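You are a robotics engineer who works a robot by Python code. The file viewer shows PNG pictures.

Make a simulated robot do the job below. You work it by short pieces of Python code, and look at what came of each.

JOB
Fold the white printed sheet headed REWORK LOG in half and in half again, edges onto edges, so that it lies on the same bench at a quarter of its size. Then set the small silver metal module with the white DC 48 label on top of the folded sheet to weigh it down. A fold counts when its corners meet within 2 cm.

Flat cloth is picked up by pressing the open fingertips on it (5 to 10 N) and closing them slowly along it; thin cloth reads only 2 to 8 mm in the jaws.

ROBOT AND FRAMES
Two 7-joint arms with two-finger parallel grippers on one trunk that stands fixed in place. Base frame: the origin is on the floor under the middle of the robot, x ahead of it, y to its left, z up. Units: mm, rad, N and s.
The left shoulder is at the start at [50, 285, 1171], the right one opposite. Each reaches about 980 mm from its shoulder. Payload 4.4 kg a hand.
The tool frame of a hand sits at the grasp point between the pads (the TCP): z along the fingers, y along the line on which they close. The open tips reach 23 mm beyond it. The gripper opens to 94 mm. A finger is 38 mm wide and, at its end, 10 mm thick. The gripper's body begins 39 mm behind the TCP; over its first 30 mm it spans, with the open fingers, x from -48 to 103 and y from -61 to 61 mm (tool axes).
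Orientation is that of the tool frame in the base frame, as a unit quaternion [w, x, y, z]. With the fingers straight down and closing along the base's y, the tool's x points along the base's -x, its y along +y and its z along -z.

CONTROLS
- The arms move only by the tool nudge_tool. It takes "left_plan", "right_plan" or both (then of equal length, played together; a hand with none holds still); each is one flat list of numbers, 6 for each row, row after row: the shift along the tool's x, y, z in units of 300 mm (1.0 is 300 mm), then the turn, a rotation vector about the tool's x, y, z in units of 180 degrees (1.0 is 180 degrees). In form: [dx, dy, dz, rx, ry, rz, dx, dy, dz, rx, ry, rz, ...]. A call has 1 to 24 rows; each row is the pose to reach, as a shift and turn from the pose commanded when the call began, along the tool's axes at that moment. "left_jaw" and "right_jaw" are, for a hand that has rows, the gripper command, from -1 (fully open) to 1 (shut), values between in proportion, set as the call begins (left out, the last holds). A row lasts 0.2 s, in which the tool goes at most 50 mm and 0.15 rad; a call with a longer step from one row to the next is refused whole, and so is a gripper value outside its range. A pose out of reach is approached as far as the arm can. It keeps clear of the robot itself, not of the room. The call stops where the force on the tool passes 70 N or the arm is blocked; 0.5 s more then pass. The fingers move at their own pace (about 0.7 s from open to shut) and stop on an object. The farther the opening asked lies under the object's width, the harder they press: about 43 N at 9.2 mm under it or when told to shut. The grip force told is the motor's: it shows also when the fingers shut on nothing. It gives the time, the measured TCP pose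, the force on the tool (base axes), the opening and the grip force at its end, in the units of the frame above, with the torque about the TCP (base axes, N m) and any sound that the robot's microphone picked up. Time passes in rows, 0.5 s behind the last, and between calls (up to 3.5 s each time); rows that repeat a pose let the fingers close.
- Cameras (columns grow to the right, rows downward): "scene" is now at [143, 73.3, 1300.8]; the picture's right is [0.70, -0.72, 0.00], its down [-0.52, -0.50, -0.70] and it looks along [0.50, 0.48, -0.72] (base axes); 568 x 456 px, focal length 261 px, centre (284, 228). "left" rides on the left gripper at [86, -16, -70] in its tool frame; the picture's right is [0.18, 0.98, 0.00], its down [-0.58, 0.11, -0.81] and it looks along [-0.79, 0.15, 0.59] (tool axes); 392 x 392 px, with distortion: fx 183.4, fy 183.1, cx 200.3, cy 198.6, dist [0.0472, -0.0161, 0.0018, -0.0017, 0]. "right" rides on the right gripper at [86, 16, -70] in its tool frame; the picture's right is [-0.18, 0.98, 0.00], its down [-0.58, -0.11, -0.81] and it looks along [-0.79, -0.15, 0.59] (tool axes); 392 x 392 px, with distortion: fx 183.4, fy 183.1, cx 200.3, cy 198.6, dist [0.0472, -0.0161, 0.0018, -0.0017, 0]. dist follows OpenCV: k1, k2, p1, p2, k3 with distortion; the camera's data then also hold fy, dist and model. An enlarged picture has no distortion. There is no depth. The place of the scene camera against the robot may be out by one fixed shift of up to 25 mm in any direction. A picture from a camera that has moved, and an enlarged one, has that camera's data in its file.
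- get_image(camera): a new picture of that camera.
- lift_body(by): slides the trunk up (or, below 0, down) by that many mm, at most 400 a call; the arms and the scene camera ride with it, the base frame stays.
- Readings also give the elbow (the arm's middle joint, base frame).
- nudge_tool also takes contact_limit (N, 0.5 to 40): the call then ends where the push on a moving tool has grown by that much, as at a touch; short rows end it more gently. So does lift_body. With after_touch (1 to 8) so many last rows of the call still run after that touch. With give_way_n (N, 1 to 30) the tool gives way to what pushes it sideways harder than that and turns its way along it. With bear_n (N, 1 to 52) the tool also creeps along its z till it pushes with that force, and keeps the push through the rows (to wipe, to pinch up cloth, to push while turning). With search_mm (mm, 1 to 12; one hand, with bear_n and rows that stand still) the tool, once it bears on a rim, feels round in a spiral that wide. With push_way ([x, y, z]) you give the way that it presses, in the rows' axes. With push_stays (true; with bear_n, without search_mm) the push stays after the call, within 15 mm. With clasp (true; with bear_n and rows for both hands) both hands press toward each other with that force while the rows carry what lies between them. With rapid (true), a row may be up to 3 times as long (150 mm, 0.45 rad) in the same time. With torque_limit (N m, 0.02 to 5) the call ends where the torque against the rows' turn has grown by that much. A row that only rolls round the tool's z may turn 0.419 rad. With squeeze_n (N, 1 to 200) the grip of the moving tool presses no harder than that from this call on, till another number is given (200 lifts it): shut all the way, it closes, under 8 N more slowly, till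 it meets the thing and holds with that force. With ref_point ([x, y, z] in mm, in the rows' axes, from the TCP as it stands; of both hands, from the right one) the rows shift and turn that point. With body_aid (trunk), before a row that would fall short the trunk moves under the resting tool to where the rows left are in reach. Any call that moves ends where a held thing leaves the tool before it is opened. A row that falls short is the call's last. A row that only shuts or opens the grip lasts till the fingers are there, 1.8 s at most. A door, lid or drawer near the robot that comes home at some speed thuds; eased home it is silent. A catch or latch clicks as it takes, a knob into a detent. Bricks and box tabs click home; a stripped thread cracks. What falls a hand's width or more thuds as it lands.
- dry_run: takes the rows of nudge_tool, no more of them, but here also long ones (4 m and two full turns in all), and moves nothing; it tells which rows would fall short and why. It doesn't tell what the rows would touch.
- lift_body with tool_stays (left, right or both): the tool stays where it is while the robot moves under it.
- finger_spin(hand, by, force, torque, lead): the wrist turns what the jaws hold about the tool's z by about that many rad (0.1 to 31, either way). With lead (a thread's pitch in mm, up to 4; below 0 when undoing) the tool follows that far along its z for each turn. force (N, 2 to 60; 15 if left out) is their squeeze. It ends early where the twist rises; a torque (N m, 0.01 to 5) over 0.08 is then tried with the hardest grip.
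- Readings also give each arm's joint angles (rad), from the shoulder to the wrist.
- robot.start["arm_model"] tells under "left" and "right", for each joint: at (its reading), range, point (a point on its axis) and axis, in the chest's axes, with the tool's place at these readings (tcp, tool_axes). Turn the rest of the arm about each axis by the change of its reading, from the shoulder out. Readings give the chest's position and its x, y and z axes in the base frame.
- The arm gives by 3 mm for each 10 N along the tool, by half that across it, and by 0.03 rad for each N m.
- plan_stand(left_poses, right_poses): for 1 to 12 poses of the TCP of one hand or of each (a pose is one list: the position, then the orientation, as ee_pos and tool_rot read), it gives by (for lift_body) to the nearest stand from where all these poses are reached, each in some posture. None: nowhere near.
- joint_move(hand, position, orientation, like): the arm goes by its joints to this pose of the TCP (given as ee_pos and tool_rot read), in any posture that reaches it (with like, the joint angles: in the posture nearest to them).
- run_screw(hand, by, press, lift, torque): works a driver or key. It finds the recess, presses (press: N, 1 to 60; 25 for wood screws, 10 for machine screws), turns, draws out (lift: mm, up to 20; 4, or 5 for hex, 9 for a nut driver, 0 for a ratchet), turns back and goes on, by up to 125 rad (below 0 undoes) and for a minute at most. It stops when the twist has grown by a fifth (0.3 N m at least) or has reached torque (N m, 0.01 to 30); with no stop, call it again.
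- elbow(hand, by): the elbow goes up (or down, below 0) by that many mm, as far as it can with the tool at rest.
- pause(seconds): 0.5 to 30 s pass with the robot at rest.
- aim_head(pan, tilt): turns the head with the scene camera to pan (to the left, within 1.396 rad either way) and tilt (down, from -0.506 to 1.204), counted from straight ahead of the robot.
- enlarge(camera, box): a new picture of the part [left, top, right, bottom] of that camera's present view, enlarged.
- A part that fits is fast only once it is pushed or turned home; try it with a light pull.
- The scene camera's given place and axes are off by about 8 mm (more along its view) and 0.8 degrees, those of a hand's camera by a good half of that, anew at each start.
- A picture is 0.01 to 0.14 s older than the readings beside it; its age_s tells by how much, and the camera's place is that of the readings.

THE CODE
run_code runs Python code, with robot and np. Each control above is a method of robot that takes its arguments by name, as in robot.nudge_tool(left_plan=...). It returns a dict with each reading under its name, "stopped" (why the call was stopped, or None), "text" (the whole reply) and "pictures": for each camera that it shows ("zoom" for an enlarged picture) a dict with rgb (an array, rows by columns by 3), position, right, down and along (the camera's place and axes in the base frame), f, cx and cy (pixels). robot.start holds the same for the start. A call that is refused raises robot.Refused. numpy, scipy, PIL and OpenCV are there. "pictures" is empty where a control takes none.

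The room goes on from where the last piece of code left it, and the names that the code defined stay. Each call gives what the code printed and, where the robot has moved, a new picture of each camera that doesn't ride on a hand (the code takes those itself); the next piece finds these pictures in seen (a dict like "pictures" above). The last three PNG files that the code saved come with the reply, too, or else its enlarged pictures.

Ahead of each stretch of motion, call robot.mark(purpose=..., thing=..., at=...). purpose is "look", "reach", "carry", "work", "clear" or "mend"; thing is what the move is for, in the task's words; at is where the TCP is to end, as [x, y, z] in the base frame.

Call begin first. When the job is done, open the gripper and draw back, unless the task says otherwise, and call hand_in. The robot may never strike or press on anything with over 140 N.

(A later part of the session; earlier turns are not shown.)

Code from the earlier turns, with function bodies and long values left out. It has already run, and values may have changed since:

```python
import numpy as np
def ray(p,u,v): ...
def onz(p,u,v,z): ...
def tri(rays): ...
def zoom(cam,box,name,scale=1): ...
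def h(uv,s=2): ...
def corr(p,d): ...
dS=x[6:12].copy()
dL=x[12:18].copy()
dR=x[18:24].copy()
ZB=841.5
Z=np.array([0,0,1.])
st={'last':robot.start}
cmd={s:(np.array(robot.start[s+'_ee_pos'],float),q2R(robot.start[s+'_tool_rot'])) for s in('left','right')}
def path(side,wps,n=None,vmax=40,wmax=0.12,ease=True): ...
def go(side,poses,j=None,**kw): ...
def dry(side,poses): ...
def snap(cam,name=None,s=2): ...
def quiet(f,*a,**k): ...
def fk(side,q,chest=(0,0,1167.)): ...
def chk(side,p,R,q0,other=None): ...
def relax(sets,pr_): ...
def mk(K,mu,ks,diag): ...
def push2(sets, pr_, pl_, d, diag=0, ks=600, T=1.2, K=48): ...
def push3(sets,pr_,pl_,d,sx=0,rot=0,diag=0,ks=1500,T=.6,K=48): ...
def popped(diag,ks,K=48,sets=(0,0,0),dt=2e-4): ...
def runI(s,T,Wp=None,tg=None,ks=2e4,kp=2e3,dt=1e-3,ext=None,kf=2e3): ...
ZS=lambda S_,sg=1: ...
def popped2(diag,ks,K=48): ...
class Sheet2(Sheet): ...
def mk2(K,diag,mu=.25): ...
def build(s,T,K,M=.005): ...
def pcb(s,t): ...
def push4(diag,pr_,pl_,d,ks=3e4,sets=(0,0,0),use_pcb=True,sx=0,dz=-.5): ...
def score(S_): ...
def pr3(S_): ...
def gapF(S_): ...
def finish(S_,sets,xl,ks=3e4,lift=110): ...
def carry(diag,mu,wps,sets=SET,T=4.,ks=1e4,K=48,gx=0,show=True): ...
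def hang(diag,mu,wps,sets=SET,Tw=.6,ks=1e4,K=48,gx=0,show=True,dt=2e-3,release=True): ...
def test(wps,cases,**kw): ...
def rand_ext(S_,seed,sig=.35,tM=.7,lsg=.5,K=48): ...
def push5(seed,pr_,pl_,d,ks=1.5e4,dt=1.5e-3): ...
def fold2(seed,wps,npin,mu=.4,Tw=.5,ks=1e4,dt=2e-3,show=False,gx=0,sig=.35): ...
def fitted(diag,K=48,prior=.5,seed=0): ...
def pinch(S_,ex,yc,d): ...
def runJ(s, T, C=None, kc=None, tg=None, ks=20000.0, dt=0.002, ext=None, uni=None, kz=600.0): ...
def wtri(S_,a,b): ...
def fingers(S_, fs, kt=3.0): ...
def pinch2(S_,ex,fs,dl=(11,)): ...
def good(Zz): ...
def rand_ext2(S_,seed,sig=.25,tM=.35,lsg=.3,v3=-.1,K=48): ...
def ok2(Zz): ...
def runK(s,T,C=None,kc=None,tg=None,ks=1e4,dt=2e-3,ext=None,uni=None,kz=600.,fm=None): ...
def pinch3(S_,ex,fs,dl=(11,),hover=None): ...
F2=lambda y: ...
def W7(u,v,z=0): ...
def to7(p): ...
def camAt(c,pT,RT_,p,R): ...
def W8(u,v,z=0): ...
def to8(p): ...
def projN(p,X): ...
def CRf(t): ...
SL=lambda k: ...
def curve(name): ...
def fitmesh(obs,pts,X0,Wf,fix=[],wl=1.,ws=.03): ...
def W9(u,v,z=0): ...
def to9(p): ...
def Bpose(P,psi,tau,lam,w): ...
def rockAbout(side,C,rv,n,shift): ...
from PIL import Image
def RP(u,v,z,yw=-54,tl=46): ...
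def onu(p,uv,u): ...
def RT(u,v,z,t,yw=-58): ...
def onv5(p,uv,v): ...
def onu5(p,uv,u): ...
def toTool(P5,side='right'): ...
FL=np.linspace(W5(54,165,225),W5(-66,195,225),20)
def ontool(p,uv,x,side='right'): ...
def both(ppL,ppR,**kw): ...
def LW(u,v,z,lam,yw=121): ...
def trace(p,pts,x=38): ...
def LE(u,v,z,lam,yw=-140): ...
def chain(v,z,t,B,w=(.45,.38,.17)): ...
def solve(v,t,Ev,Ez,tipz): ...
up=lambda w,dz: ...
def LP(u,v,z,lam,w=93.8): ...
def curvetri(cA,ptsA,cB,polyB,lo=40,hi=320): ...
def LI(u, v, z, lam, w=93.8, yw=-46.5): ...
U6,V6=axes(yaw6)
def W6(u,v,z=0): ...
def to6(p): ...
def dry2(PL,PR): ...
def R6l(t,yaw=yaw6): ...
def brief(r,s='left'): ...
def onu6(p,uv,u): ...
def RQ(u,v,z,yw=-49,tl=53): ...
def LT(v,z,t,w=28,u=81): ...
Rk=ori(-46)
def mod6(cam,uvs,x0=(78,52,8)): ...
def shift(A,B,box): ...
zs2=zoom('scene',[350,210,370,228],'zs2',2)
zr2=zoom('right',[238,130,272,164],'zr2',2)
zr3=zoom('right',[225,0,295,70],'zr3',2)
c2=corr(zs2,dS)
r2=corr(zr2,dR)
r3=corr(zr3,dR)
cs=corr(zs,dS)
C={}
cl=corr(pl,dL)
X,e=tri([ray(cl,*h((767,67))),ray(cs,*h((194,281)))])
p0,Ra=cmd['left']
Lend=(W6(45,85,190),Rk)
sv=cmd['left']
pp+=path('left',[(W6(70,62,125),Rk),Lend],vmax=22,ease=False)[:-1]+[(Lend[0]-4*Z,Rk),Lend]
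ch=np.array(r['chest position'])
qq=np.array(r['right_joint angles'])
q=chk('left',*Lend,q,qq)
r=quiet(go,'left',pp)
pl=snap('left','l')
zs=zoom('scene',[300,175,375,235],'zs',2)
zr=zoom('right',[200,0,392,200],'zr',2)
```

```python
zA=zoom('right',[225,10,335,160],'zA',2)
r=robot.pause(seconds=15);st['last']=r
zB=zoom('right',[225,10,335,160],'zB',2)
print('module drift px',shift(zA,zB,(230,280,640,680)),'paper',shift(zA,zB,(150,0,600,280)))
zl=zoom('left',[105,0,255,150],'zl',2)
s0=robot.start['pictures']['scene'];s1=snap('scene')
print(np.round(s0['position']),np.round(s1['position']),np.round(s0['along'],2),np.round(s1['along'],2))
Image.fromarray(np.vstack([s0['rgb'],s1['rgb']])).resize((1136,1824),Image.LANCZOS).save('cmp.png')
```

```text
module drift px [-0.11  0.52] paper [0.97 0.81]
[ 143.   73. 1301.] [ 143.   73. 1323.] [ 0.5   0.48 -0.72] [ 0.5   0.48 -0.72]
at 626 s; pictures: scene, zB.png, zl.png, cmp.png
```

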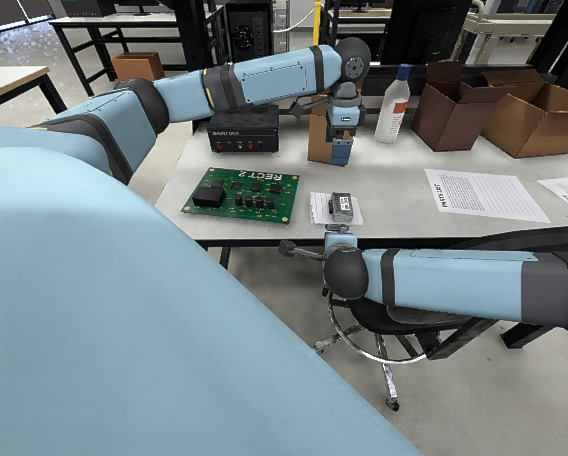

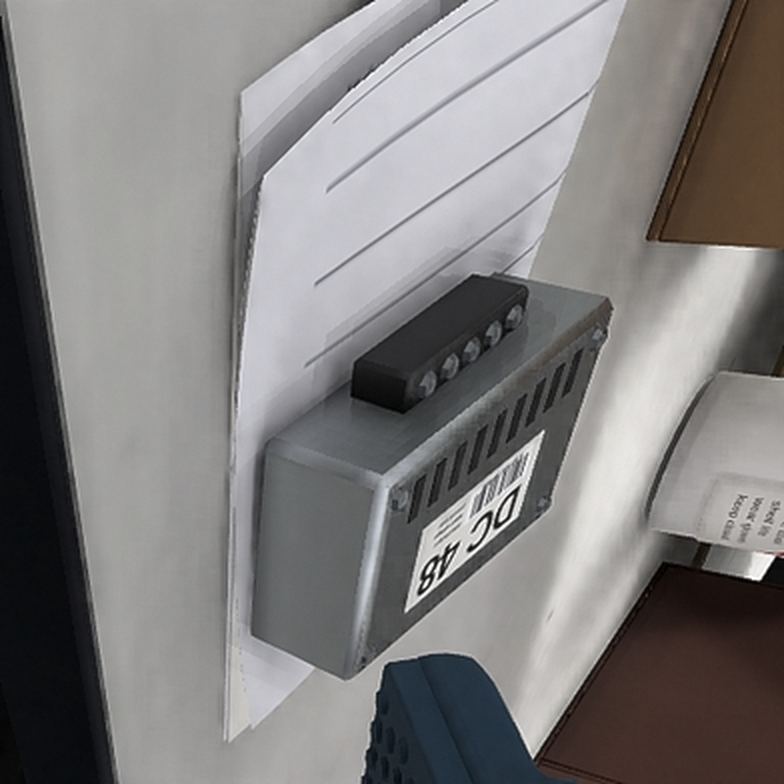

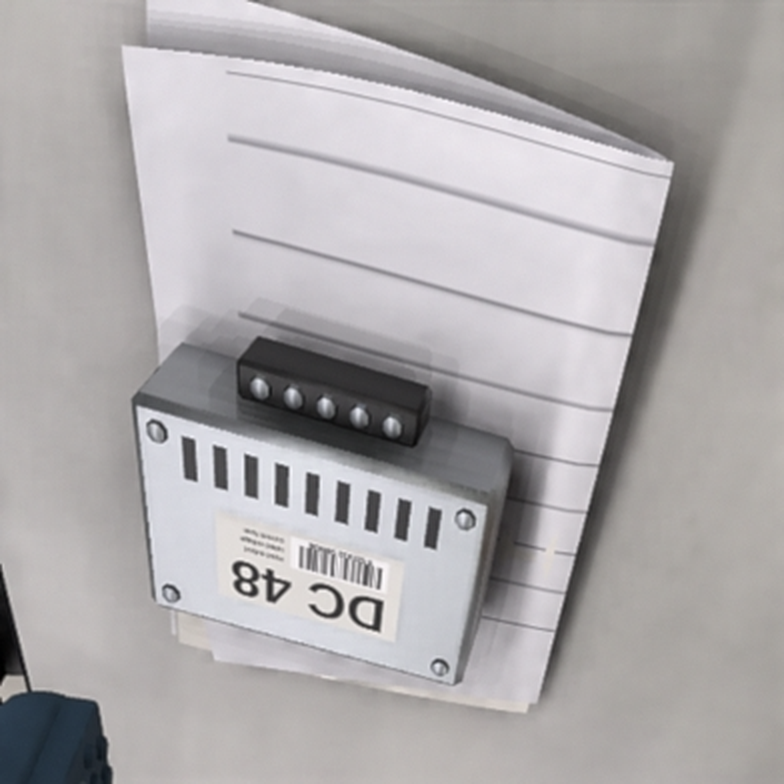

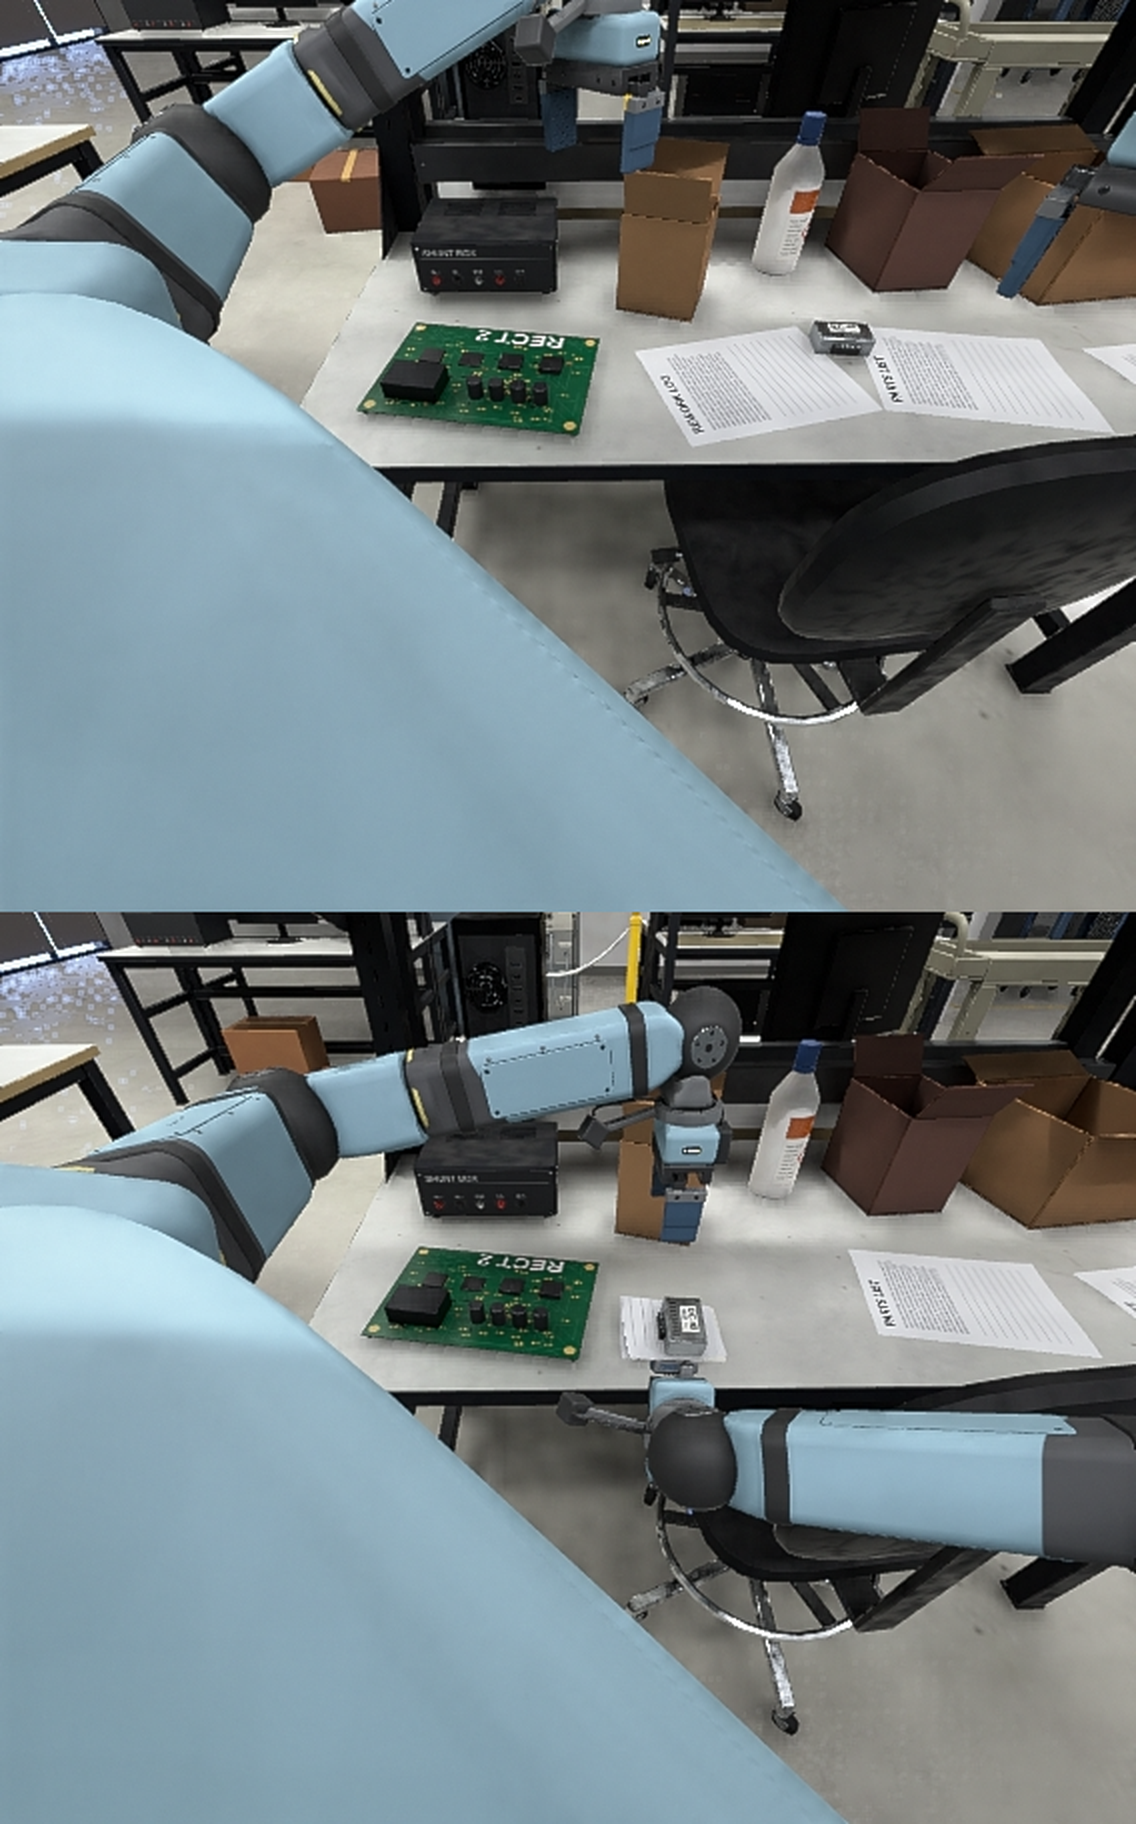

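```python
cl=corr(zl,dL);cr=corr(zB,dR);cs=corr(zs,dS);cr0=corr(zr,dR)
def T3(n,rs):
    X,e=tri([ray(c,*h(uv)) for c,uv in rs]);print(n,to6(X).round(1),e);return to6(X)
up=T3('upper crease corner L+R',[(cl,(122,46)),(cr,(265,175))])
T3('upper crease corner L+S',[(cl,(122,46)),(cs,(227,722))])
for z in(1.5,4): print('lower crease corner',z,to6(onz(cr,*h((241,92)),ZB+z)).round(1),to6(onz(cs,*h((165,734)),ZB+z)).round(1))
T3('third L+R',[(cl,(173,634)),(cr,(225,738))]);T3('second L+R',[(cl,(180,646)),(cr,(229,743))]);T3('top L+R',[(cl,(215,661)),(cr,(252,729))])
T3('crest l2',[(cl,(655,243)),(cr0,(503,38))]);T3('crest l3',[(cl,(631,334)),(cr,(590,92))]);T3('crest l4',[(cl,(612,410)),(cr,(561,179))])
T3('crest end L+S',[(cl,(673,162)),(cs,(157,259))]);T3('crest open L+S',[(cl,(538,704)),(cs,(832,339))])
print('module',mod6(cl,[(156,431),(466,519),(440,667),(170,594)]))
# relative gap seen by the scene alone and by the right camera alone, lower corner on the bench
lo=onz(cr,*h((241,92)),ZB+1.5);print('gap (right cam)',np.linalg.norm(to6(lo)-up).round(1))
print('scene px gap in mm',np.hypot(227-165,722-734)/2/zs['f']*np.linalg.norm(lo-np.array(cs['position'])))
```

```text
upper crease corner L+R [9.2 9.7 4. ] [0.4, 0.4]
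upper crease corner L+S [ 8.6 10.9  9.4] [0.0, 0.0]
lower crease corner 1.5 [-3.   6.4  1.5] [-1.1 16.   1.5]
lower crease corner 4 [-4.4  2.2  4. ] [-1.4 13.5  4. ]
third L+R [133.9   8.   -3.1] [0.6, 0.6]
second L+R [137.3   9.8  -3. ] [0.6, 0.6]
top L+R [139.9  19.8  -1.9] [0.4, 0.4]
crest l2 [ 16.  112.4  22.1] [0.9, 0.9]
crest l3 [ 32.  112.7  19.5] [0.7, 0.7]
crest l4 [ 47.2 113.2  17.5] [0.6, 0.6]
crest end L+S [  1.5 110.5  30.7] [0.0, 0.0]
crest open L+S [130.1 115.3   8.6] [0.3, 0.3]
module (array([79.8, 54.1,  9.9,  7.7,  3.5, -0.8]), np.float64(0.13))
gap (right cam) 12.9
scene px gap in mm 10.807659679960077
at 626 s; pictures: none, as the robot has not moved
```

Request:
hand_in()

```text
Handed in.
```

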